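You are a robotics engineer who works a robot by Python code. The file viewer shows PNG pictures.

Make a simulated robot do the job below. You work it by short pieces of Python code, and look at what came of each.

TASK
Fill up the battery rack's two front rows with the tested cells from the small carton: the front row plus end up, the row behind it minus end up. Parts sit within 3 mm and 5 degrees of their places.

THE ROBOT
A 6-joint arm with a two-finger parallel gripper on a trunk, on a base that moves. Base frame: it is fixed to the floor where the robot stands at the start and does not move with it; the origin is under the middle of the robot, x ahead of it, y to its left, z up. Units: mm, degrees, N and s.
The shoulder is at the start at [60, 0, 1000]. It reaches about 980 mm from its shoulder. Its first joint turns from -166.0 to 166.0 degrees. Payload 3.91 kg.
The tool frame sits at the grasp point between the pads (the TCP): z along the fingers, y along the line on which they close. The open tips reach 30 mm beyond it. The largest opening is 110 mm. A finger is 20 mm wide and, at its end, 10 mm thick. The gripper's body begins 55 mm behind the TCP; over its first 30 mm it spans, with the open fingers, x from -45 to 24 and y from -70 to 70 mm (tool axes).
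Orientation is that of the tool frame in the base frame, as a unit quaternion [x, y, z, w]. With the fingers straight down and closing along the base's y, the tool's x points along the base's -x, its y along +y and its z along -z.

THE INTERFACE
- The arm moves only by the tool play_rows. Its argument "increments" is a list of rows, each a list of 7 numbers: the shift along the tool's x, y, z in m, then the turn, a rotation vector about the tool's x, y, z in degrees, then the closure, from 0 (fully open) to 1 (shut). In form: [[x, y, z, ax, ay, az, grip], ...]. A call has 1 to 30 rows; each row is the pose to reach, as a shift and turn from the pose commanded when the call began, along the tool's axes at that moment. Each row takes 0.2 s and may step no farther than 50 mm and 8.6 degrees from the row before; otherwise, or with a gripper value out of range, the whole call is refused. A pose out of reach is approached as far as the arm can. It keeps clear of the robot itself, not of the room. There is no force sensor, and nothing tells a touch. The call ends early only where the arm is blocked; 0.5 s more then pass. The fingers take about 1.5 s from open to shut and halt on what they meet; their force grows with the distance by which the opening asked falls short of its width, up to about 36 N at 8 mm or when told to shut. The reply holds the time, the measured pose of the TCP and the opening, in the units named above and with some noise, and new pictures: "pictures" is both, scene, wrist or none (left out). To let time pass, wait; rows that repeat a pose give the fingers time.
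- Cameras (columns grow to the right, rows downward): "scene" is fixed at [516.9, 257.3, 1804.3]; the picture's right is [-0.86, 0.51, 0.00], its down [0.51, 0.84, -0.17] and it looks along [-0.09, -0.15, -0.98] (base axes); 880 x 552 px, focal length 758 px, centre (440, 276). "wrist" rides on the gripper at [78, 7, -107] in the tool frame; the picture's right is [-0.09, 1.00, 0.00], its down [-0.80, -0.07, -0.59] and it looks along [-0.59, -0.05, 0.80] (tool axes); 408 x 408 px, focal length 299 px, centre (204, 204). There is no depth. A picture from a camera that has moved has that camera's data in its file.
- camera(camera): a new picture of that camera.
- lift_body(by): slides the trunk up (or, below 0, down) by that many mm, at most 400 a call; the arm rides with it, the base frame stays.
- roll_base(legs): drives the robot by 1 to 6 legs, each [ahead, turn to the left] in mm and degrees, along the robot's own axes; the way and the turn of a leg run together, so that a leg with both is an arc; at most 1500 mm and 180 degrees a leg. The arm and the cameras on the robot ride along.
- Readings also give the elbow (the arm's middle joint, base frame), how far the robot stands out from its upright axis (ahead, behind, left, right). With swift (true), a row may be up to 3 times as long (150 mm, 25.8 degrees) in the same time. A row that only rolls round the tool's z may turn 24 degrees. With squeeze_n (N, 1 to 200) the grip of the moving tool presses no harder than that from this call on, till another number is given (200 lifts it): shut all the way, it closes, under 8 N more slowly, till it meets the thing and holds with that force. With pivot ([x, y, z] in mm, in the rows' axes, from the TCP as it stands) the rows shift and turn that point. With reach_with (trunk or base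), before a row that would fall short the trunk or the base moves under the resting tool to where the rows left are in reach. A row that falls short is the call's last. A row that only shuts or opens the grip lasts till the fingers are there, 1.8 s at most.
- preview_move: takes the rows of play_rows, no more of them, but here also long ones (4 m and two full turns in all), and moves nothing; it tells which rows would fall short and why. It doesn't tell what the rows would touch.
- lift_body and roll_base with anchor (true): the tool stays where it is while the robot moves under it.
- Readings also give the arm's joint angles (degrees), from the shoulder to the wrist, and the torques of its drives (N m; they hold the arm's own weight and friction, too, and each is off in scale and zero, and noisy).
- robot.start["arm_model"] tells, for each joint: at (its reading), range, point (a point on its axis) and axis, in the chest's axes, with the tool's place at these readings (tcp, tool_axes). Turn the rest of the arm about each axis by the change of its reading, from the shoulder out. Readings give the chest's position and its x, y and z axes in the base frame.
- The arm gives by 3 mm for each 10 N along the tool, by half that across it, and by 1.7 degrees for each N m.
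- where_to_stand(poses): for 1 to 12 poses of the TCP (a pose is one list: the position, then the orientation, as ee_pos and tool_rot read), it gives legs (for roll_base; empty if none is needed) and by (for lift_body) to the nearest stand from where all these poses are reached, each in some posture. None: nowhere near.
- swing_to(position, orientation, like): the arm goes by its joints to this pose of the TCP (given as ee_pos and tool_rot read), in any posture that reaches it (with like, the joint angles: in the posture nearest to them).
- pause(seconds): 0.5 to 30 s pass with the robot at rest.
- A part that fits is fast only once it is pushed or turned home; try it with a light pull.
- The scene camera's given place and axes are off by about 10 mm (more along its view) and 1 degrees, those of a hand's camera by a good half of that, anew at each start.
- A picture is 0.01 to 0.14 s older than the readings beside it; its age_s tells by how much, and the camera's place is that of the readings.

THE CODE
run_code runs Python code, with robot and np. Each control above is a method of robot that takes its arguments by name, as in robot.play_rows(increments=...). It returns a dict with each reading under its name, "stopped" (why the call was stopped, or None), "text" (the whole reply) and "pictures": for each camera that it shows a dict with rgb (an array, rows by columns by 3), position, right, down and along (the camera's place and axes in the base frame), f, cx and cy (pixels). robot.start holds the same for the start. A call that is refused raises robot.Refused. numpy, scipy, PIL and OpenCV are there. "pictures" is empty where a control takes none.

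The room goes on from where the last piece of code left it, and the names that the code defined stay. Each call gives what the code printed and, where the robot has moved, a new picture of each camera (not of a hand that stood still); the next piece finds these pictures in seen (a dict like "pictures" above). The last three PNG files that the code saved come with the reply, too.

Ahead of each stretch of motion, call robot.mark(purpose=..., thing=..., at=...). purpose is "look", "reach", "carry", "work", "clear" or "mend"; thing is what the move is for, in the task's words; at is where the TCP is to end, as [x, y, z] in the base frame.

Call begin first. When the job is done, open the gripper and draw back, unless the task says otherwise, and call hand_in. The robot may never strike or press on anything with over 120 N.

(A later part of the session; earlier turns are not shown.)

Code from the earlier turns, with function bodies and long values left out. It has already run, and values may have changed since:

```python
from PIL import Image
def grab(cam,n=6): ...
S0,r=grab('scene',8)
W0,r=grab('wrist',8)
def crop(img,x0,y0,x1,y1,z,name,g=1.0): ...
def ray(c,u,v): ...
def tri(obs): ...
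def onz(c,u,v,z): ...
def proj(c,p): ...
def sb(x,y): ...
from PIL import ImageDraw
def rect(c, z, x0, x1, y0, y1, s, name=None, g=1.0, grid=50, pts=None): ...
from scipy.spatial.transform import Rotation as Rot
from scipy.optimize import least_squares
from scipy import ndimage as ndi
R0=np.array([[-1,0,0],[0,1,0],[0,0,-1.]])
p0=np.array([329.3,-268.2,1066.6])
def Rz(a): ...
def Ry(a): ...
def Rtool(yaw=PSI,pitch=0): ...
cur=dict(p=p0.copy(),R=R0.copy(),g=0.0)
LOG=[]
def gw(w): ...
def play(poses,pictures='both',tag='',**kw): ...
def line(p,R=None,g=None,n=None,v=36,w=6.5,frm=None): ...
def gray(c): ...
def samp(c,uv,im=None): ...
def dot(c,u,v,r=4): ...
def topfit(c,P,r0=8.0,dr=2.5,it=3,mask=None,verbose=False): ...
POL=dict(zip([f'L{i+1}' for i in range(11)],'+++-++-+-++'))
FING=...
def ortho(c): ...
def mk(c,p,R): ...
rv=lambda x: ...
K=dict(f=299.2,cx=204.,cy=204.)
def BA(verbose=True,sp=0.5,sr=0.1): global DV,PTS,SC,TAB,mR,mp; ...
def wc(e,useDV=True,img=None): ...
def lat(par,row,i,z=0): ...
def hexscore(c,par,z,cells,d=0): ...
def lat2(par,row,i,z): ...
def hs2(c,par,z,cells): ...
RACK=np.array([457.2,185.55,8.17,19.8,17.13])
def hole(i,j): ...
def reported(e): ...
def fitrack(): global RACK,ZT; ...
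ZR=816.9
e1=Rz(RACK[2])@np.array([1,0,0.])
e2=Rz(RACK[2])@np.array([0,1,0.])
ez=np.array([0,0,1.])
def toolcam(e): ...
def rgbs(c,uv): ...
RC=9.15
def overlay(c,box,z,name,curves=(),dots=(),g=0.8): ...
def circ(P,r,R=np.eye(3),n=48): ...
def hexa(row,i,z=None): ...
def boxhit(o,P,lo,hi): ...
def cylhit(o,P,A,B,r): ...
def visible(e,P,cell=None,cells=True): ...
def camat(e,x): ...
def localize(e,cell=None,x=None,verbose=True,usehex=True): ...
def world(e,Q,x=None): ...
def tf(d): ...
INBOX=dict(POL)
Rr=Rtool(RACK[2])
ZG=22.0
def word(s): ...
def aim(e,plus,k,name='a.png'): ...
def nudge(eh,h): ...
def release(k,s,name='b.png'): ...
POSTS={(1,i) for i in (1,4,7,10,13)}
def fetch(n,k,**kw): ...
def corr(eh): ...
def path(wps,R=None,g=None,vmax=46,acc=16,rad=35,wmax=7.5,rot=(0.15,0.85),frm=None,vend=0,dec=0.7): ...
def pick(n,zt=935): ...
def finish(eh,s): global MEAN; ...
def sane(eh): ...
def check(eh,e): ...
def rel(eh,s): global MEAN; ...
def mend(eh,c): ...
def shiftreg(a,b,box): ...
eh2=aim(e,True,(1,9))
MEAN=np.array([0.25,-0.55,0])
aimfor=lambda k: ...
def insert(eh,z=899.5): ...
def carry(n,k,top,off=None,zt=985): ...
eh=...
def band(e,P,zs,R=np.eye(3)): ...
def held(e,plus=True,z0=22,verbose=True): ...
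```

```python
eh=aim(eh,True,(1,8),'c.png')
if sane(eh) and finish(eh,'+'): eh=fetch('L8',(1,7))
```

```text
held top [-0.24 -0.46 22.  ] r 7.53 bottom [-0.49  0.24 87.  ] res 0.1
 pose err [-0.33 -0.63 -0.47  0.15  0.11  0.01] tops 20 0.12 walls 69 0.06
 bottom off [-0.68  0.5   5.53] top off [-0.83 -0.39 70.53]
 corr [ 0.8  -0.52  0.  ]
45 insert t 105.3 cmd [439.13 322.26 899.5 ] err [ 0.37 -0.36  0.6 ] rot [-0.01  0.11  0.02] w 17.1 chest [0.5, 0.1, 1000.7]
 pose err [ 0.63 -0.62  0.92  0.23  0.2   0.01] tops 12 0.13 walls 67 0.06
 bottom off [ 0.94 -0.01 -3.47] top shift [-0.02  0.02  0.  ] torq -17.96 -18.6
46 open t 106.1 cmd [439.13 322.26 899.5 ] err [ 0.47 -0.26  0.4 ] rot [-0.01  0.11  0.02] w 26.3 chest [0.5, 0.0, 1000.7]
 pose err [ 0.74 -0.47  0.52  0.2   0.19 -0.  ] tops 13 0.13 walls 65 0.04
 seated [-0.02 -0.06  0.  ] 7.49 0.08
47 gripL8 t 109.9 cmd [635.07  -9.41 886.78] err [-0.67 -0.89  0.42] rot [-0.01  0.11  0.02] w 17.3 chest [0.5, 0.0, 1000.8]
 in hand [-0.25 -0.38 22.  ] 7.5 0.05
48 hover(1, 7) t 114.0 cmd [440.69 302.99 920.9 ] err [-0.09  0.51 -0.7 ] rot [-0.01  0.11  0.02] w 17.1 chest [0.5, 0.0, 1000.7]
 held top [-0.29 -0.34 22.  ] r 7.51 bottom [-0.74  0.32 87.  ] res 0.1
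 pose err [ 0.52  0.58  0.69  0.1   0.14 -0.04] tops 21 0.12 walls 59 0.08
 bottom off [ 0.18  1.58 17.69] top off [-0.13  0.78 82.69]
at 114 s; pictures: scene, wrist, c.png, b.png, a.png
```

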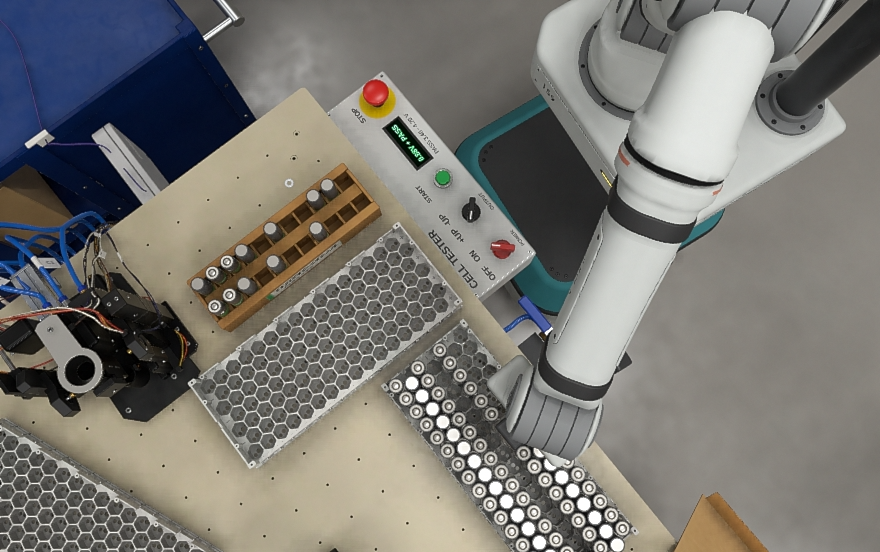

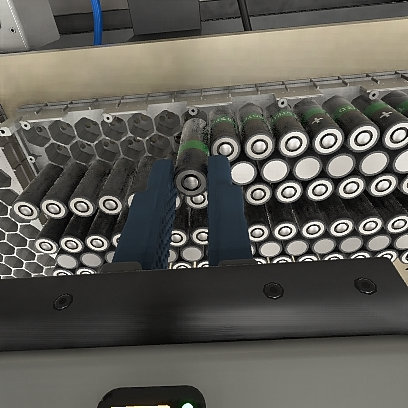

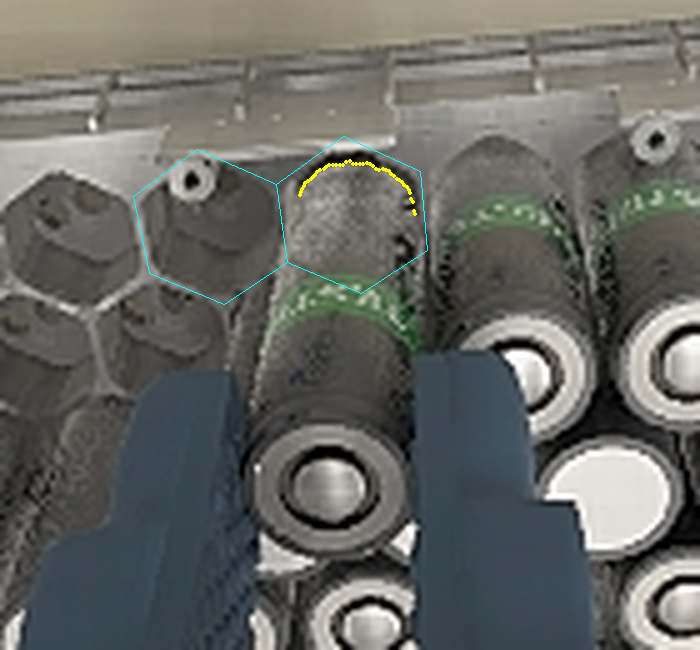

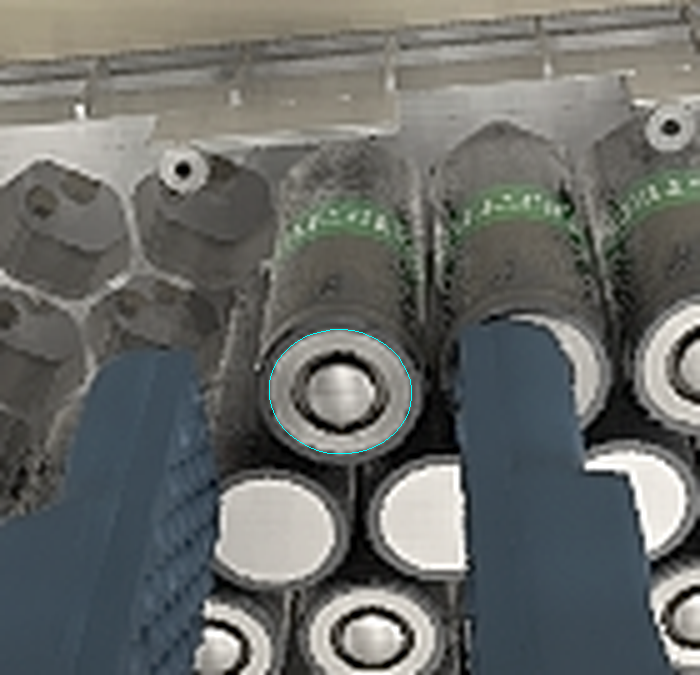

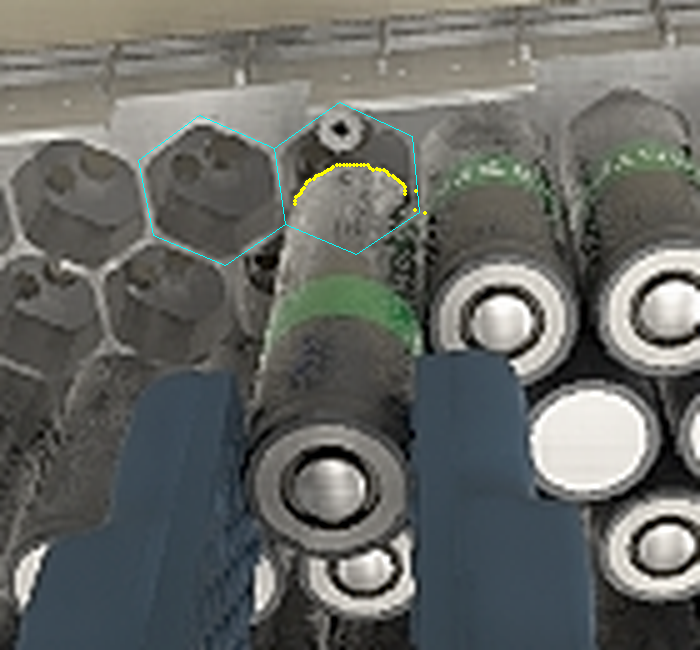

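```python
print(sane(eh),MEAN); print(finish(eh,'+'))
print(INBOX); print(LOG[-1]['r']['text'])
```

```text
True [ 0.54 -0.5   0.  ]
 corr [ 0.3  -0.91  0.  ]
49 insert t 115.4 cmd [441.11 302.13 899.5 ] err [-1.11 -0.43 -1.2 ] rot [0.   0.   0.02] w 17.1 chest [0.6, 0.1, 1000.7]
 pose err [ 0.32 -0.43  0.56  0.23  0.16  0.01] tops 12 0.12 walls 57 0.05
 bottom off [ 0.13 -0.1  -3.84] top shift [-0.  0.  0.] torq -18.25 -18.43
50 open t 116.0 cmd [441.11 302.13 899.5 ] err [-0.91 -0.33 -1.3 ] rot [-0.01  0.11  0.02] w 25.9 chest [0.5, 0.1, 1000.8]
 pose err [ 0.42 -0.54  0.05  0.33  0.13 -0.02] tops 13 0.14 walls 56 0.15
 seated [-0.12  0.03  0.  ] 7.49 0.06
True
{'L4': '-', 'L7': '-', 'L9': '-', 'L10': '+', 'L11': '+', 'R2': '-', 'R3': '-', 'R6': '-', 'R8': '-', 'R9': '+', 'R10': '+', 'R11': '-'}
clock: 116.0
ee_pos: [440.2, 301.8, 898.2]
tool_rot: [-0.07, 0.998, 0.0, -0.001]
gripper_width: 25.9
joint angles: [-38.3, 25.1, 0.0, 111.3, 0.2, 43.6, 30.1]
joint torques: [-0.23, -17.98, -0.51, -6.87, -0.07, 0.19, 0.06]
elbow: [221.8, 127.6, 1345.2]
joints allow a turn about the tool's z of: [140.0, -200.0]
trunk travel left (down, up): [-425.0, 185.0]
robot x, y, heading: [-0.5, 2.2, -0.2]
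stands out: [502.0, 260.0, 361.0, 263.0]
chest position: [0.5, 0.1, 1000.8]
chest axes: [[1.0, 0.0001, -0.0002], [-0.0001, 1.0, -0.0002], [0.0002, 0.0002, 1.0]]
at 116 s; pictures: scene, wrist, b.png
```

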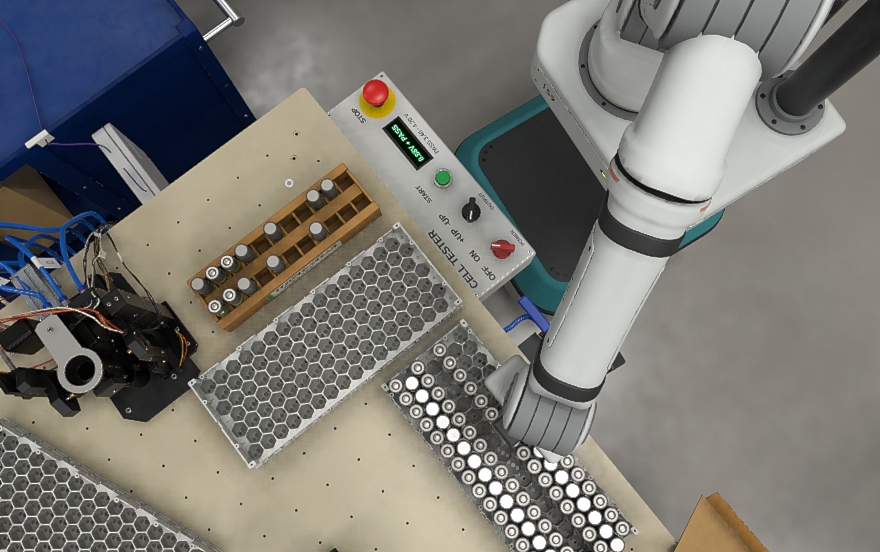

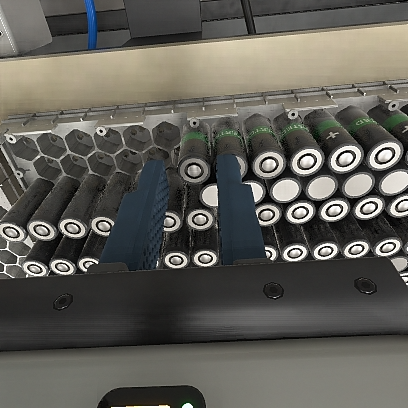

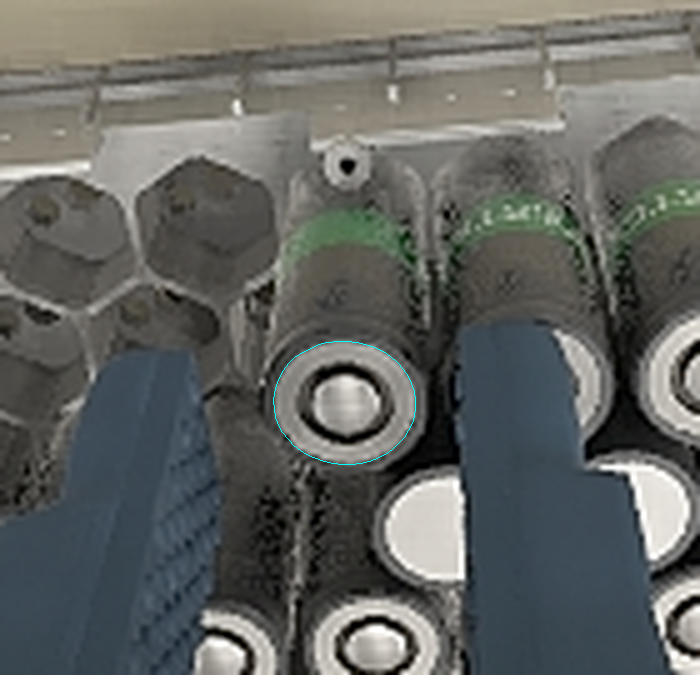

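```python
AM=robot.start['arm_model']; JI=[0,1,3,4,5,6]
def fk(q,full=False):
    R=np.eye(3); t=np.zeros(3); pts=[]
    for a,j in zip(q,JI):
        ax=np.array(AM['axis'][j]); ax=ax/np.linalg.norm(ax); p=np.array(AM['point'][j]); pts.append(R@p+t+[0,0,1000])
        Rj=Rot.from_rotvec(ax*np.radians(a-AM['at'][j])).as_matrix(); t=t+R@(p-Rj@p); R=R@Rj
    P=R@np.array(AM['tcp'])+t+[0,0,1000]; 
    return (P,R@R0,pts) if full else (P,R@R0)
def ik(p,R,q0,dz=0):
    def res(q):
        P,Q=fk(q); return np.r_[P+[0,0,dz]-p,5*Rot.from_matrix(Q@R.T).as_rotvec(degrees=True)]
    f=least_squares(res,q0,method='lm'); return f.x,np.abs(f.fun).max()
qn=np.array(LOG[-1]['r']['joint angles'])[JI]; print(fk(qn)[0])
def sweep(tip,yaw,ps,dz=0):
    q,_=ik(tip+ez*25,Rtool(yaw),np.array([0,25,110,0,40,0.]),dz); out={}
    for p_ in ps:
        qq=q.copy()
        for a in np.linspace(0,p_,12):
            R=Rtool(yaw,a); qq,er=ik(tip-R[:,2]*25,R,qq,dz)
        out[p_]=qq.round(0)
    return out
for name,tip,yaws in (('L4',PTS['L4']-ez*8,(8,98,-82,53,-37)),('right',np.array([500,-165,806.]),(8,20)),('behind',np.array([640,300,806.]),(-82,98)),('rack',lat(RACK,1,5,860),(8,-82,98))):
    for yaw in yaws:
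        for dz in (0,-200):
            print(name,yaw,dz,sweep(tip,yaw,(-45,0,45),dz))
```

```text
[441.41 301.84 899.51]
L4 8 0 {-45: array([   8.,   21.,  141.,  156.,   28., -170.]), 0: array([  3.,  27., 112.,  -0.,  41., -10.]), 45: array([-0., 51., 78., -6., 96., -6.])}
L4 8 -200 {-45: array([  8.,  -5., 130.,  46.,  15., -56.]), 0: array([  3.,  13.,  98.,  -0.,  69., -10.]), 45: array([ -0.,  39.,  67.,  -6., 118.,  -9.])}
L4 98 0 {-45: array([  20.,   39.,  103.,   42.,   69., -144.]), 0: array([   3.,   27.,  112.,    0.,   41., -100.]), 45: array([-17.,  34., 114., -56.,  57., -39.])}
L4 98 -200 {-45: array([  20.,   23.,   93.,   39.,   89., -128.]), 0: array([   3.,   13.,   98.,    0.,   69., -100.]), 45: array([-17.,  16., 105., -46.,  75., -62.])}
L4 -82 0 {-45: array([-17.,  34., 114., -56.,  57., 141.]), 0: array([  3.,  27., 112.,   0.,  41.,  80.]), 45: array([ 20.,  39., 103.,  42.,  69.,  36.])}
L4 -82 -200 {-45: array([-17.,  16., 105., -46.,  75., 118.]), 0: array([ 3., 13., 98.,  0., 69., 80.]), 45: array([20., 23., 93., 39., 89., 52.])}
L4 53 0 {-45: array([  21.,   28.,  126.,   79.,   44., -143.]), 0: array([  3.,  27., 112.,  -0.,  41., -55.]), 45: array([-11.,  45.,  91., -29.,  82., -28.])}
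L4 53 -200 {-45: array([  21.,    7.,  116.,   55.,   57., -106.]), 0: array([  3.,  13.,  98.,   0.,  69., -55.]), 45: array([-11.,  31.,  81., -29., 102., -40.])}
L4 -37 0 {-45: array([ -12.,   24.,  135., -108.,   34.,  151.]), 0: array([  3.,  27., 112.,  -0.,  41.,  35.]), 45: array([11., 49., 83., 18., 90., 19.])}
L4 -37 -200 {-45: array([-12.,   0., 125., -59.,  38.,  92.]), 0: array([ 3., 13., 98., -0., 69., 35.]), 45: array([ 11.,  36.,  73.,  20., 112.,  27.])}
right 8 0 {-45: array([  34.,   30.,  140.,  130.,   38., -169.]), 0: array([ 21.,  31., 116.,  -0.,  33., -29.]), 45: array([ 13.,  52.,  85., -15.,  86., -14.])}
right 8 -200 {-45: array([  34.,    1.,  133.,   73.,   30., -104.]), 0: array([ 21.,  13., 106.,  -0.,  61., -29.]), 45: array([ 13.,  37.,  80., -16., 106., -20.])}
right 20 0 {-45: array([  38.,   32.,  135.,  109.,   39., -163.]), 0: array([ 21.,  31., 116.,  -0.,  33., -41.]), 45: array([ 10.,  51.,  89., -21.,  82., -19.])}
right 20 -200 {-45: array([  38.,    4.,  129.,   67.,   40., -109.]), 0: array([ 21.,  13., 106.,  -0.,  61., -41.]), 45: array([ 10.,  35.,  83., -21., 102., -27.])}
behind -82 0 {-45: array([-40.,  67.,  53., -37.,  88., 132.]), 0: array([-27.,  51.,  76.,   0.,  54., 109.]), 45: array([-13.,  52.,  85.,  58.,  56.,  55.])}
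behind -82 -200 {-45: array([-40.,  56.,  44., -38., 104., 120.]), 0: array([-27.,  40.,  64.,   0.,  77., 109.]), 45: array([-13.,  37.,  79.,  49.,  68.,  74.])}
behind 98 0 {-45: array([ -13.,   52.,   85.,   58.,   56., -125.]), 0: array([-27.,  51.,  76.,   0.,  54., -71.]), 45: array([-40.,  67.,  53., -37.,  88., -48.])}
behind 98 -200 {-45: array([ -13.,   37.,   79.,   49.,   68., -106.]), 0: array([-27.,  40.,  64.,   0.,  77., -71.]), 45: array([-40.,  56.,  44., -38., 104., -60.])}
rack 8 0 {-45: array([ -47.,   21.,  141., -124.,   32.,  158.]), 0: array([-34.,  25., 115.,  -0.,  40.,  26.]), 45: array([-28.,  47.,  85.,  14.,  91.,  14.])}
rack 8 -200 {-45: array([-47.,  -5., 129., -59.,  31.,  84.]), 0: array([-34.,  10., 101.,  -0.,  69.,  26.]), 45: array([-28.,  34.,  75.,  15., 113.,  20.])}
rack -82 0 {-45: array([-49.,  41.,  99., -33.,  77., 150.]), 0: array([-34.,  25., 115.,   0.,  40., 116.]), 45: array([-14.,  28., 125.,  70.,  48.,  37.])}
rack -82 -200 {-45: array([-49.,  26.,  89., -32.,  97., 137.]), 0: array([-34.,  10., 101.,   0.,  69., 116.]), 45: array([-14.,   8., 115.,  52.,  64.,  69.])}
rack 98 0 {-45: array([ -14.,   28.,  125.,   70.,   48., -143.]), 0: array([-34.,  25., 115.,  -0.,  40., -64.]), 45: array([-49.,  41.,  99., -33.,  77., -30.])}
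rack 98 -200 {-45: array([ -14.,    8.,  115.,   52.,   64., -111.]), 0: array([-34.,  10., 101.,   0.,  69., -64.]), 45: array([-49.,  26.,  89., -32.,  97., -43.])}
at 116 s; pictures: none, as the robot has not moved
```

```python
Cw0=mk(W0,p0+R0@mp,R0@mR); Cw0.update(K); Cw1=wc(LOG[0])
for n,a,b in [('cart corner',(197,33),(331,527)),('handle end',(238,20),(315,400)),('handle foot',(204,38),(335,488)),('clip',(40,138),(464,800)),('stop',(375.5,92),(802,268)),('box corner',(109,123),(520,640)),('box corner2',(93,135),(513,775)),('table corner',(304,88),(718,484))]:
    print(n,*tri([(SC,*a),(Cw0,b[0]/3,b[1]/3)]))
print('carton top corner',*tri([(Cw1,739/3,313/3),(SC,*sb(1168,308))]),*tri([(Cw1,483/3,337/3),(SC,*sb(978,77))]))
ims=[overlay(LOG[0]['S'],(260,0,440,180),4,None,g=0.7),overlay(LOG[1]['r']['pictures']['scene'],(270,70,450,250),4,None,g=0.7)]
I=Image.new('RGB',(1440,720)); I.paste(ims[0],(0,0)); I.paste(ims[1],(720,0))
d=ImageDraw.Draw(I)
for k,(ox,oy,dx) in enumerate(((260,0,0),(270,70,720))):
    e=LOG[k]
    for poly,col in (([[-45,-70,-55],[-45,70,-55],[24,70,-55],[24,-70,-55],[-45,-70,-55]],'red'),([[-45,-70,-85],[-45,70,-85],[24,70,-85],[24,-70,-85],[-45,-70,-85]],'orange'),([mp,mp+mR[:,2]*15],'lime')):
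        uv=(proj(SC,e['p']+np.array(poly)@e['R'].T)-[ox,oy])*4+[dx,0]; d.line([tuple(q) for q in uv],fill=col)
I.save('a.png')
```

```text
cart corner [ 556.42 -480.    636.8 ] [2.5 2.5]
handle end [ 484.56 -487.01  592.11] [2.7 2.7]
handle foot [ 550.74 -489.36  593.87] [0.6 0.6]
clip [ 857.29 -449.91  628.09] [3.4 3.4]
stop [ 374.09 -183.66  758.73] [0.9 0.9]
box corner [ 740.63 -407.3   584.28] [35.5 35.5]
box corner2 [ 771.59 -384.12  679.22] [0.2 0.2]
table corner [ 461.36 -226.05  792.49] [1.4 1.4]
carton top corner [460.96 -15.45 847.65] [4.2 4.2] [472.37 -88.28 836.18] [0.2 0.2]
at 116 s; pictures: a.png
```

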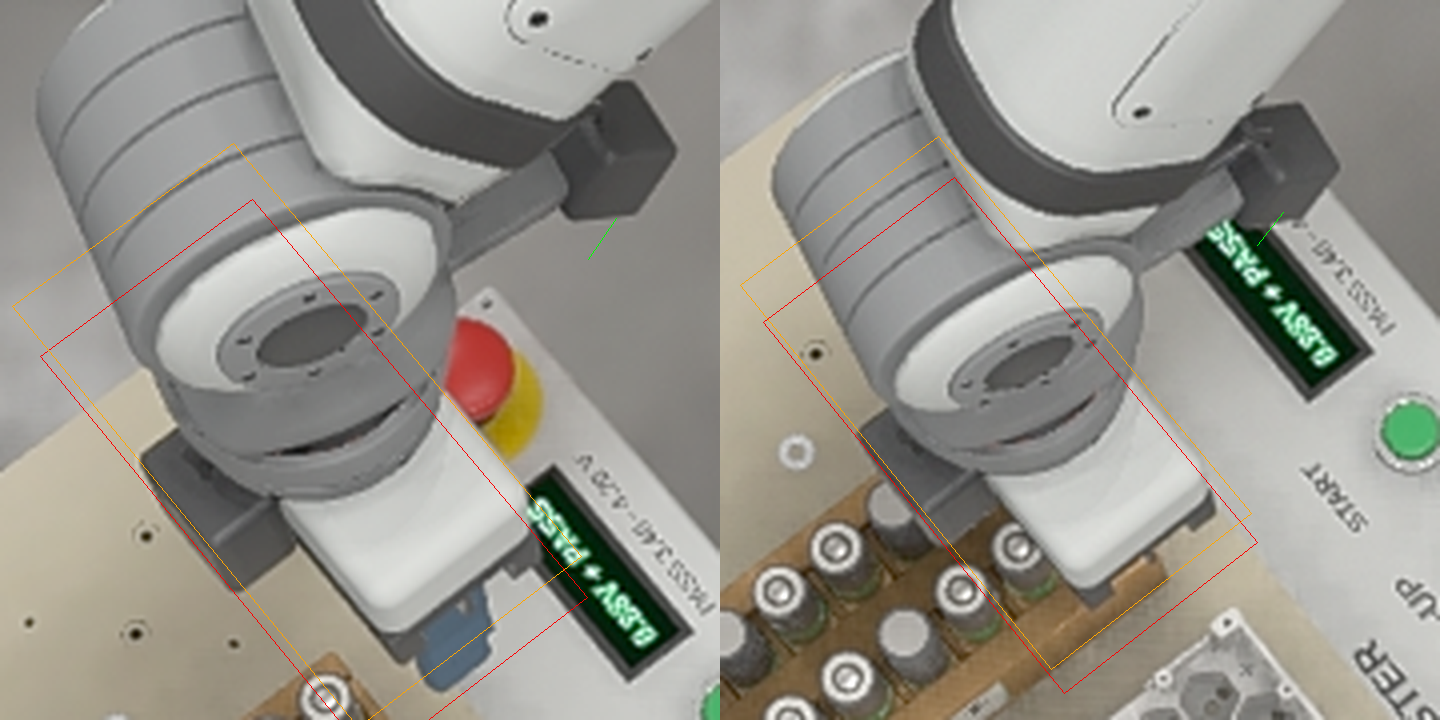

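```python
def blue(c,uv):
    I=rgbs(c,uv); return (I[...,2]-I[...,0])/(I.sum(-1)+30)
# tip silhouette: line through both fingers' front tip edges, and outer edges of the thin part, for several openings
def edge(c,A,B,n=60):
    t=np.linspace(0,1,n); uv=A+(B-A)*t[:,None]; F=rgbs(c,uv); G=np.linalg.norm(ndi.gaussian_filter1d(F,4,axis=0,order=1,mode='nearest'),axis=1); return uv[G.argmax()]
rows=[]
ct=mk(K,mp,mR)
for nm,c,w in [('start',W0,109.8),('0',LOG[0]['W'],60.3),('1',LOG[1]['W'],32.3),('7',LOG[7]['W'],24.1),('12',LOG[12]['W'],26.3),('2',LOG[2]['W'],17.0)]:
    out=[]
    for s in (1,-1):
        u=edge(c,proj(ct,[11,s*(w/2+4),33]),proj(ct,[8,s*(w/2+4),27]))
        d=ray(ct,*u); q=mp+d*(30-mp[2])/d[2]
        u2=edge(c,proj(ct,[9.6,s*(w/2+14),18]),proj(ct,[9.6,s*(w/2+8),18])); d=ray(ct,*u2); q2=mp+d*(18-mp[2])/d[2]
        out+= [q[0],q2[1]-s*w/2]
    print(nm,w,np.array(out))
ims=[]
for c,w in ((W0,109.8),(LOG[0]['W'],60.3),(LOG[1]['W'],32.3)):
    for s in (-1,1):
        u=proj(ct,[0,s*(w/2+3),25]).astype(int)
        ims.append(overlay(c,(u[0]-25,u[1]-30,u[0]+25,u[1]+30),9,None,[(proj(ct,np.array([[10,s*w/2,10],[10,s*w/2,30],[-10,s*w/2,30],[-10,s*w/2,10]])),'red')],g=0.6))
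I=Image.new('RGB',(1350,1080)); [I.paste(m,(450*(i//2),540*(i%2))) for i,m in enumerate(ims)]; I.save('a.png')
```

```text
start 109.8 [11.59  9.12  9.84 -9.22]
0 60.3 [10.04  9.63  9.73 -9.42]
1 32.3 [ 9.94 10.34  9.94 -9.73]
7 24.1 [ 10.98  10.65   9.73 -12.06]
12 26.3 [ 11.29  10.55  10.98 -11.86]
2 17.0 [ 10.04  11.05   9.84 -11.96]
at 116 s; pictures: a.png
```

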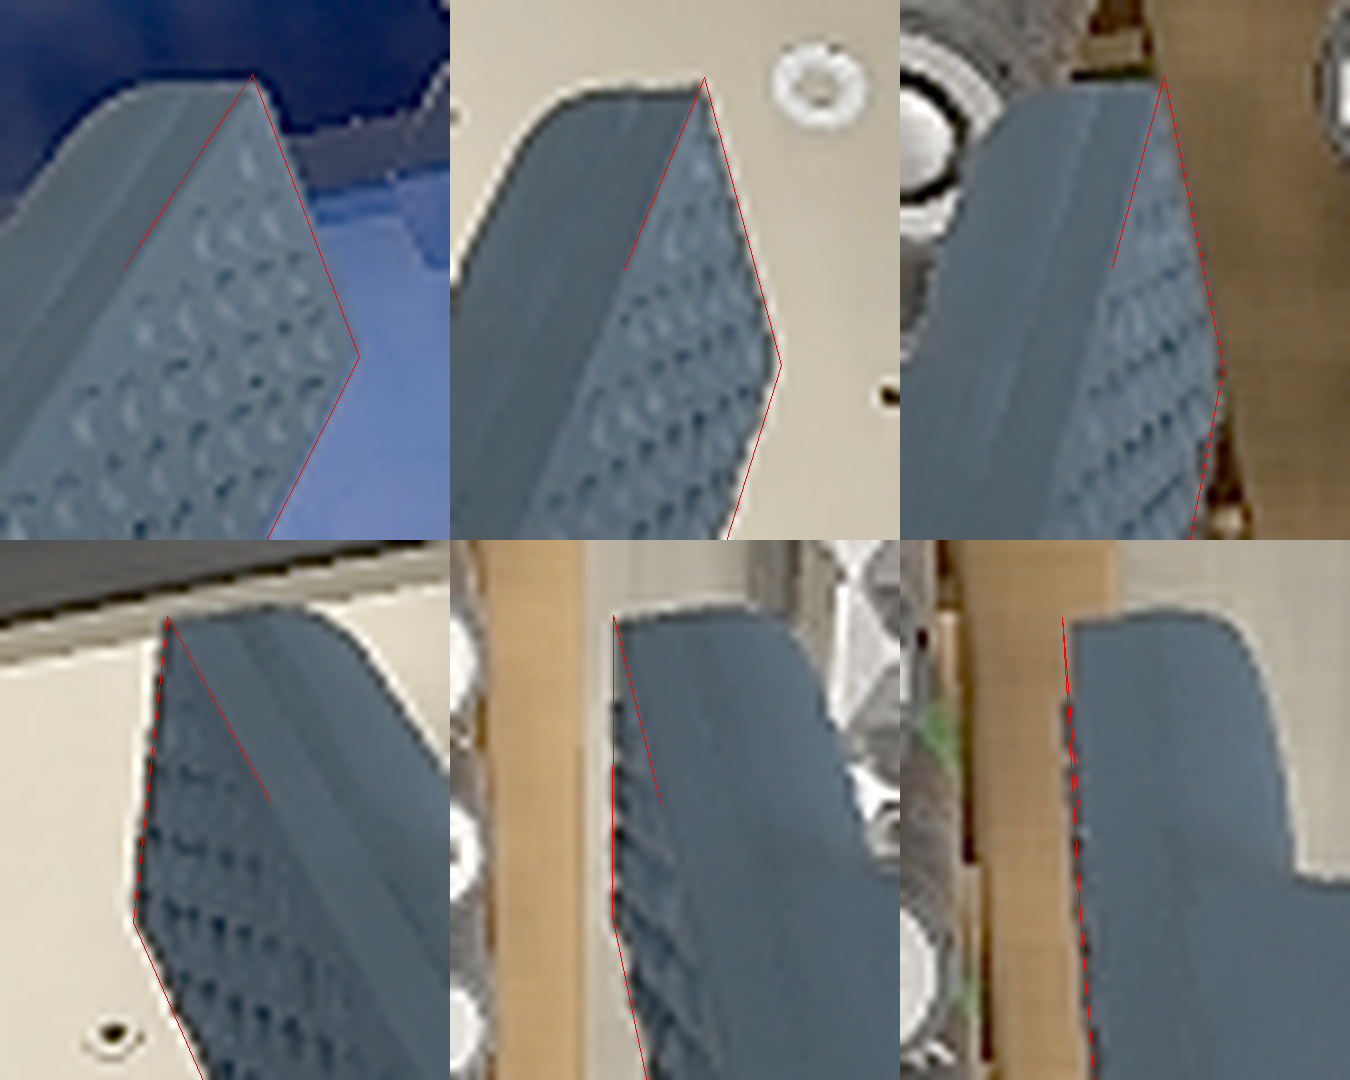

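```python
OLD=dict(mp=mp.copy(),mR=mR.copy(),PTS=dict(PTS),TAB=TAB.copy(),RACK=RACK.copy(),ZT=ZT,ZR=ZR,SC=SC,ZG=ZG)
FING=[(s,112.2,uv) for s,w,uv in FING if w==110]
BA(sp=0.8,sr=0.2); fitrack(); ZR=ZT-48.95; print(mp,OLD['mp'],ZR,PTS['L4'])
def ramp(s,a,b):
    t=np.clip((s-a)/(b-a),0,1); return 0.35*t+0.65*t*t*(3-2*t)
def poly(Pn,rads):
    Pn=[np.array(p,float) for p in Pn]; pts=[Pn[0]]
    for k in range(1,len(Pn)-1):
        d0=Pn[k]-Pn[k-1]; d1=Pn[k+1]-Pn[k]; l0,l1=np.linalg.norm(d0),np.linalg.norm(d1)
        v0=abs(d0[2])/l0>0.7; v1=abs(d1[2])/l1>0.7
        r0=min(rads[k-1]*(1 if v0 else 2.0),l0*(0.9 if k==1 else .5)); r1=min(rads[k-1]*(1 if v1 else 2.0),l1*(0.9 if k==len(Pn)-2 else .5))
        A=Pn[k]-d0/l0*r0; B=Pn[k]+d1/l1*r1
        for t in np.linspace(0,1,15): pts.append((1-t)**2*A+2*t*(1-t)*Pn[k]+t*t*B)
    pts.append(Pn[-1]); pts=np.array(pts); s=np.r_[0,np.cumsum(np.linalg.norm(np.diff(pts,axis=0),axis=1))]; s/=s[-1]
    return lambda t:np.array([np.interp(t,s,pts[:,k]) for k in range(3)])
def qnow(): return np.array(LOG[-1]['r']['joint angles'])[JI]
def sample(fn,g=None,vmax=44,wmax=7.5,jmax=15,acc=0.33,dec=0.22,q0=None,N=120):
    """fn(s)->(p,R); rows paced by TCP speed, turn rate and joint rate"""
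    g=cur['g'] if g is None else g; S=np.linspace(0,1,N); Ps=[fn(s) for s in S]; q=qnow() if q0 is None else q0; Q=[]
    for p,R in Ps: q,er=ik(p,R,q); Q.append(q); assert er<0.1
    Q=np.array(Q); dp=np.array([np.linalg.norm(Ps[i+1][0]-Ps[i][0]) for i in range(N-1)]); da=np.array([Rot.from_matrix(Ps[i+1][1]@Ps[i][1].T).magnitude() for i in range(N-1)])*57.3
    c=np.maximum.reduce([dp/vmax,da/wmax,abs(np.diff(Q,axis=0)).max(1)/jmax]); c=np.maximum(c,ndi.gaussian_filter1d(c,3,mode='nearest'))
    v=np.ones(N); v[0]=v[-1]=1e-3
    for i in range(1,N): v[i]=min(v[i],np.sqrt(v[i-1]**2+2*acc*c[i-1]))
    for i in range(N-2,-1,-1): v[i]=min(v[i],np.sqrt(v[i+1]**2+2*dec*c[i]))
    T=np.r_[0,np.cumsum(2*c/(v[1:]+v[:-1]))]; n=int(np.ceil(T[-1]))
    rows=[(*fn(np.interp(t,T,S)),g) for t in np.linspace(0,T[-1],n+1)[1:]]
    print('rows',n,'joints min',Q.min(0).round(),'max',Q.max(0).round(),'end',Q[-1].round(),'min|j6|',abs(Q[:,4]).min().round()); sample.q=Q[-1]
    return rows
def preview(rows):
    out=[]
    for p,R,g in rows[:30]:
        out.append([*map(float,cur['R'].T@(p-cur['p'])/1000),*map(float,Rot.from_matrix(cur['R'].T@R).as_rotvec(degrees=True)),float(g)])
    print(robot.preview_move(increments=out)['text'])
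T1=np.array([-9.9,0,21.5]); Y1=53
def plan_pre(n,h=32):
    R1=Rtool(Y1,-45); pg=PTS[n]-R1@T1; pre=pg+ez*h; p=cur['p'].copy(); y0=RACK[2]
    f=poly([p,[p[0],p[1],935],[pre[0],pre[1],935],pre],[22,14])
    return sample(lambda s:(f(s),Rtool(y0+(Y1-y0)*ramp(s,.06,.6),-45*ramp(s,.3,.95))),gw(34)),pg
rows,pg=plan_pre('L4'); preview(rows); print(pg)
print(np.array([np.r_[p,(p+R@np.array([10,0,30]))[2]] for p,R,g in rows]))
```

```text
scene [ 5.1  -4.22 -9.34 -0.16 -0.28 -0.24] 
mount [ 4.47  7.3  -0.76  0.46 -0.42  0.11] [0.37 0.41 0.38 0.11 0.12 0.12] 
table [ 552.05 -165.19  800.09    7.49   50.      9.74  867.94  868.8   821.  ] [ 0.74  0.63  0.9   0.11  0.1   0.16  0.78  0.87 10.  ]
S 114 rms 0.05 None
-1 10 rms 0.07 [ 0.3  -0.1   0.58 -0.02 -0.1  -0.18]
0 26 rms 0.07 [-0.21 -0.24  0.87  0.26 -0.02 -0.07]
1 8 rms 0.07 [ 0.38  0.58 -0.17 -0.15  0.01 -0.05]
3 29 rms 0.05 [-0.5  -0.2  -1.59  0.02  0.05  0.03]
bad []
fing [ 0.09 -0.04 -0.1  -0.51 -0.03  0.07  0.06  0.46]
rack [456.29 184.77   8.02  19.8   17.09] 0.11168030260178821 868.8043408516565
[  82.47   14.7  -107.76] [  80.61   14.54 -104.63] 819.8543408516565 [544.03 -21.25 867.94]
rows 18 joints min [ -38.   13.  110.   -0.   30. -136.] max [ 22.  25. 129.  74.  48.  30.] end [  22.   23.  126.   74.   45. -136.] min|j6| 30.0
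every row is in reach
[530.67 -38.98 876.14]
[[441.11 302.13 906.31 876.31]
 [442.38 297.3  925.26 895.26]
 [450.19 267.57 934.76 904.76]
 [458.38 236.36 935.   905.  ]
 [465.27 210.12 935.   905.  ]
 [471.54 186.23 935.   904.62]
 [477.6  163.16 935.   904.15]
 [483.4  141.05 935.   903.73]
 [488.5  121.65 935.   903.47]
 [493.17 103.84 935.   903.38]
 [498.03  85.32 935.   903.46]
 [503.28  65.33 935.   903.76]
 [509.35  42.21 935.   904.34]
 [517.4   11.54 935.   905.34]
 [525.33 -18.67 934.74 906.02]
 [530.37 -37.85 926.1  897.81]
 [530.67 -38.98 912.82 884.54]
 [530.67 -38.98 908.14 879.86]]
at 116 s; pictures: scene, wrist
```

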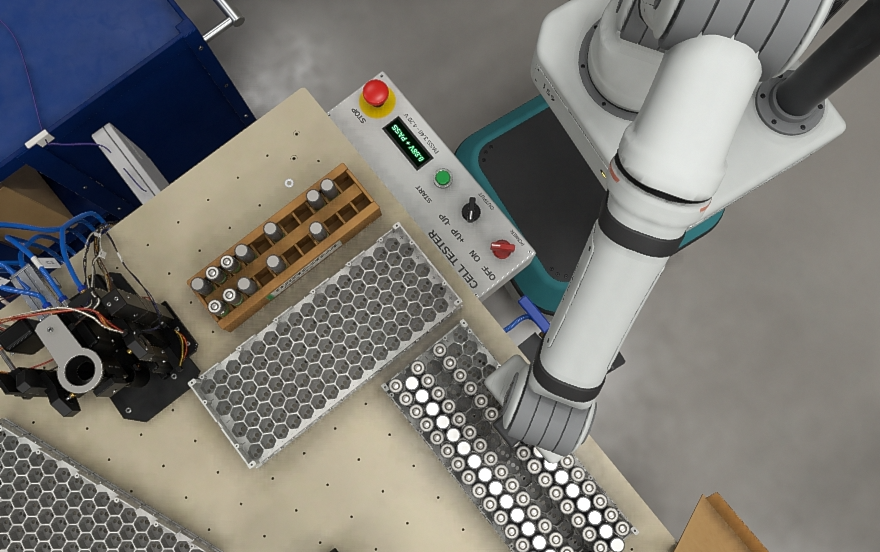

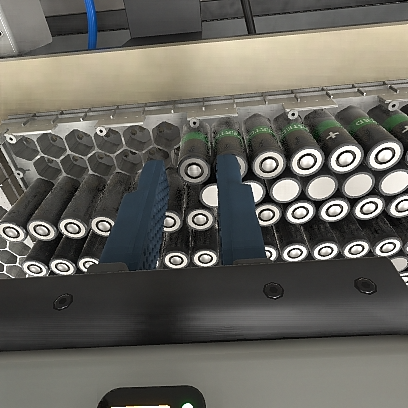

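```python
Y1=62; T1=np.array([-9.2,0,22.2])
rows,pg=plan_pre('L4'); preview(rows)
robot.mark(purpose='reach',thing='minus-up cell in the small carton, to be turned over',at=list(map(float,pg)))
e=play(rows,tag='preL4'); e['W'],_=grab('wrist',6); print(e['r']['joint angles'])
c=camat(e,np.zeros(6))
overlay(c,(0,0,408,280),3.5,'a.png',[(proj(c,circ(PTS[n],7.3)),'cyan') for n in INBOX if (PTS[n]-c['position'])@c['along']>30])
```

```text
rows 18 joints min [ -38.   14.  110.   -0.   34. -136.] max [ 23.  26. 126.  65.  52.  30.] end [  23.   26.  122.   65.   51. -136.] min|j6| 34.0
every row is in reach
51 preL4 t 120.0 cmd [533.6  -40.85 909.13] err [ 0.7   1.15 -0.63] rot [-0.05 -0.15 -0.05] w 34.0 chest [0.5, 0.0, 1000.8]
[22.4, 25.6, 0.0, 121.7, 65.5, 50.7, -136.3]
at 120 s; pictures: scene, wrist, a.png
```

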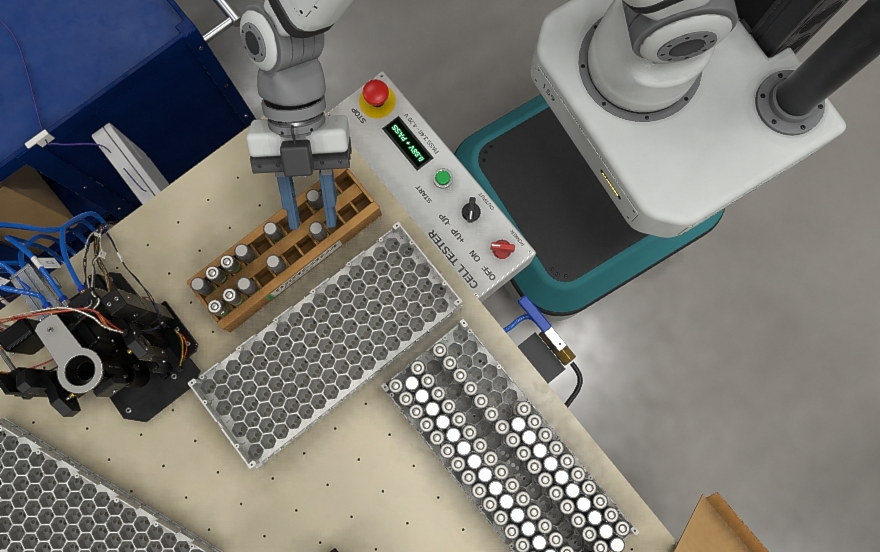

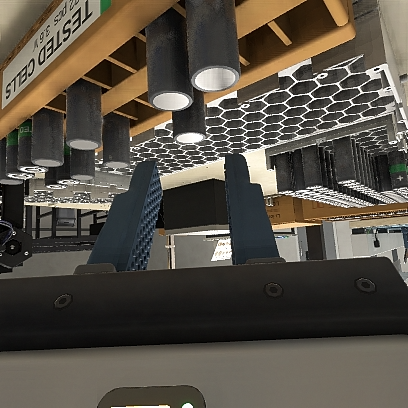

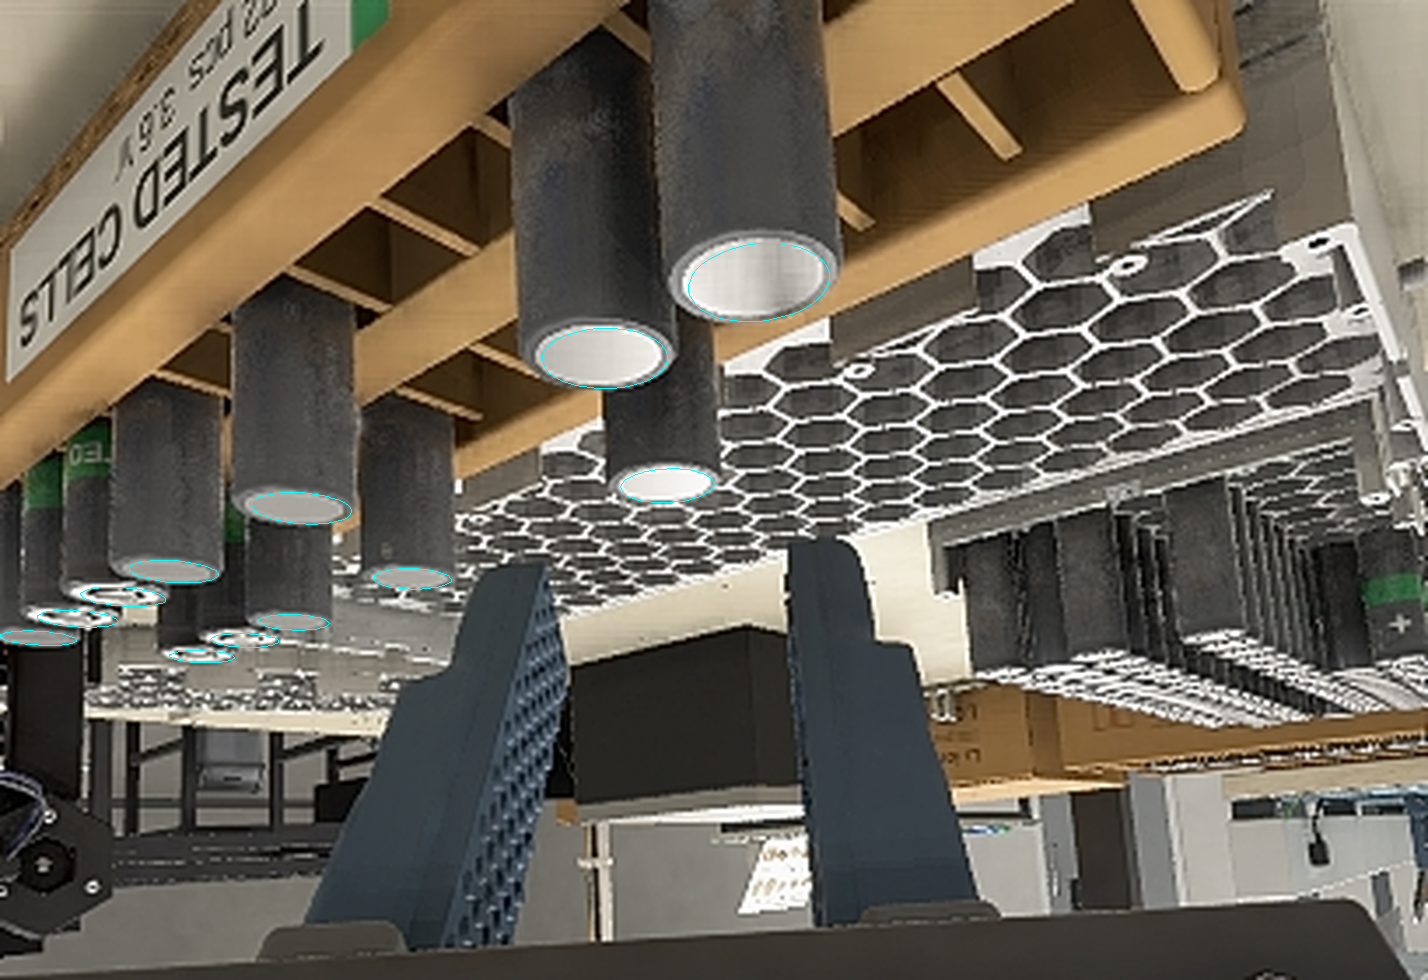

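```python
def locbox(e,names,sp=1.0):
    x=np.zeros(6)
    for it in range(2):
        c=camat(e,x); ob=[]
        for n in names:
            Q,r,er=topfit(c,PTS[n],7.25 if POL[n]=='-' else 7.5,2.2 if it==0 else 1.5)
            if er<0.35: ob.append((PTS[n],proj(c,Q),n))
        f=least_squares(lambda x:np.r_[np.ravel([proj(camat(e,x),P)-uv for P,uv,n in ob])/0.25,x[:3]/sp,x[3:]/0.25],x,loss='soft_l1'); x=f.x
    print(' pose err',x,[n for _,_,n in ob],(f.fun[:-6]*.25).std().round(2)); e['x']=x; e['obb']=ob; return x
x=locbox(LOG[-1],['R2','R3','L4','R6','L7','R8'])
R1=cur['R']
rows=line(pg,n=5)
e=play(rows+[(pg,R1,gw(34)),(pg,R1,1.0)],tag='gripL4'); e['W'],_=grab('wrist',6); del INBOX['L4']
c=camat(e,np.zeros(6))
overlay(c,(60,40,340,280),4,'a.png',[(proj(c,circ(PTS[n],7.3)),'cyan') for n in list(INBOX)+['L4']])
```

```text
pose err [ 0.19  1.2  -0.09  0.13  0.05 -0.2 ] ['R2', 'R3', 'L4', 'R6', 'L7', 'R8'] 0.24
52 gripL4 t 122.0 cmd [533.6  -40.85 877.13] err [ 1.3   0.35 -0.43] rot [-0.07 -0.21  0.09] w 17.3 chest [0.5, 0.0, 1000.7]
at 122 s; pictures: scene, wrist, a.png
```

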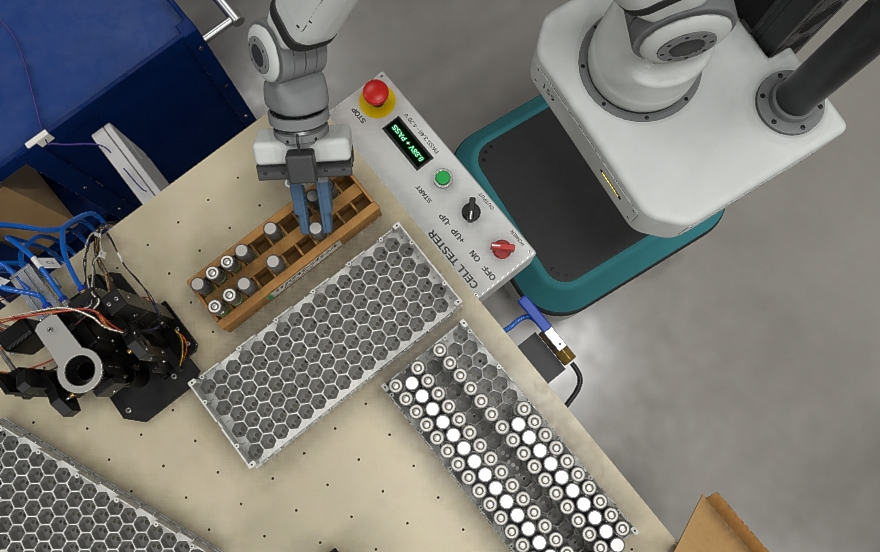

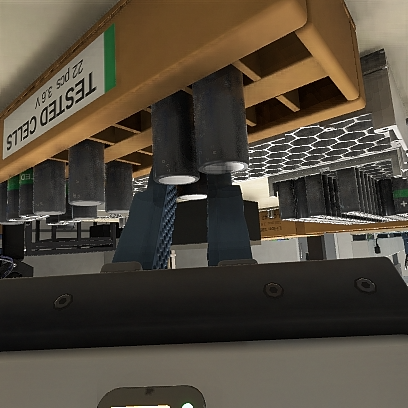

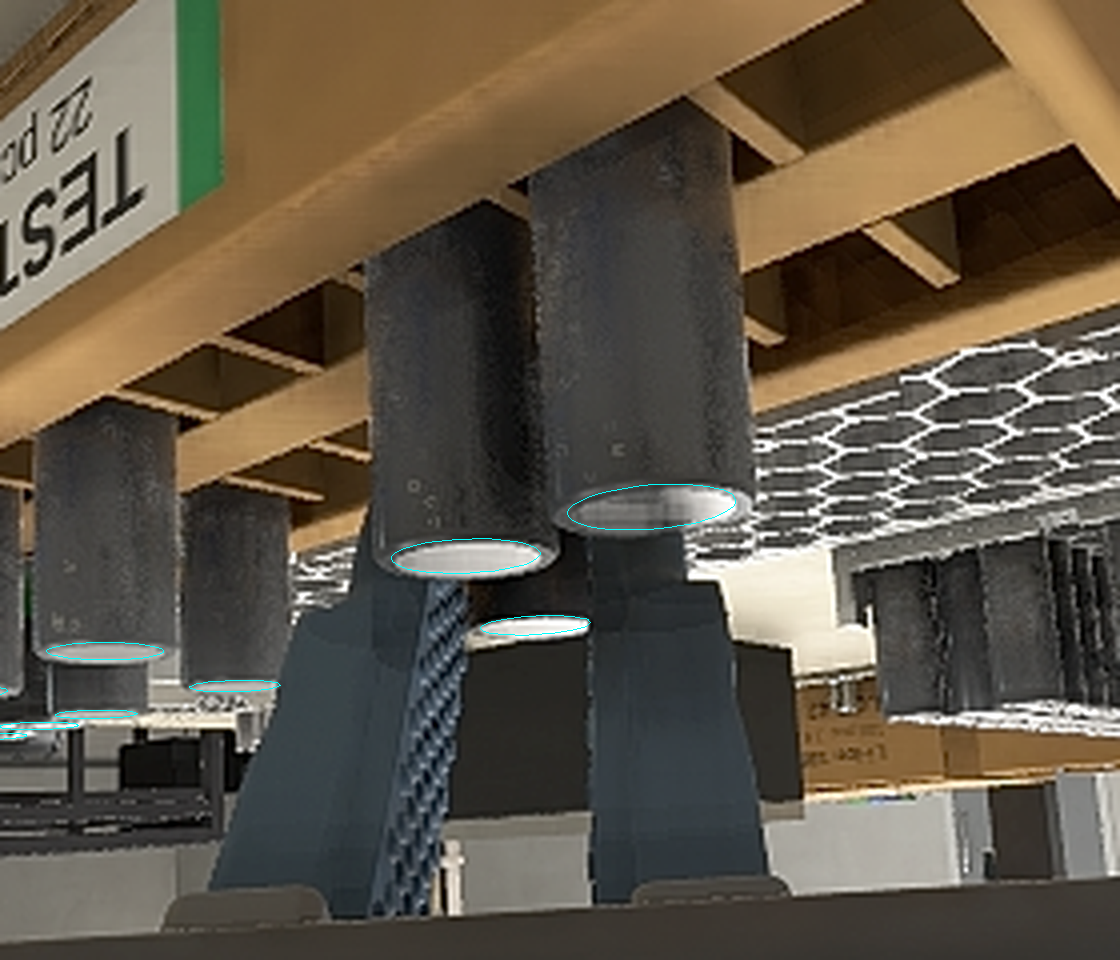

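```python
def wristpts(p,R,q):
    P,Q,pts=fk(q,True); W=pts[4]; ax=np.cross(R[:,2],pts[3]-W); ax/=np.linalg.norm(ax); a=np.cross(ax,R[:,2]); b=R[:,2]
    t=np.linspace(0,2*np.pi,25); return [W+ax*s+38*(np.outer(np.cos(t),a)+np.outer(np.sin(t),b)) for s in (-50,0,50)]
cv=[]
for (ne1,ne2,yaw),col in (((440,-250,18),'lime'),((460,-248,20),'red')):
    N=e1*ne1+e2*ne2+ez*809.2; f=Rz(yaw)[:,0]; R=Rtool(yaw,45); p=N+f*65-R@T1; q,_=ik(p,R,[10,51,89,-21,82,-19]); W=wristpts(p,R,q); print(N,q,np.vstack(W).min(0),np.vstack(W).max(0))
    cv+=[(proj(SC,w),col) for w in W]+[(proj(SC,np.array([N,N+f*65])),col)]
    R=Rtool(yaw,-45); print(ik(N-R@np.array([9.2,0,22.2]),R,[38,32,135,109,39,-163]))
overlay(S0,(0,130,330,450),4,'a.png',cv,g=0.55)
crop(LOG[51]['W']['rgb'],0,150,110,290,6,'b.png',0.55)
```

```text
[ 470.54 -186.26  809.2 ] [ 10.84  52.92  82.09 -19.98  86.43 -19.97] [ 638.05 -176.43  927.42] [ 719.88  -60.65 1025.3 ]
(array([  41.56,   29.88,  137.02,  107.22,   39.65, -162.18]), np.float64(1.1368683772161603e-13))
[ 490.06 -181.5   809.2 ] [  9.51  54.68  78.25 -20.39  88.22 -21.14] [ 654.22 -164.84  926.88] [ 737.78  -48.24 1025.84]
(array([  39.4 ,   30.84,  134.26,  105.29,   39.11, -159.49]), np.float64(1.125745569208642e-13))
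at 122 s; pictures: a.png, b.png
```

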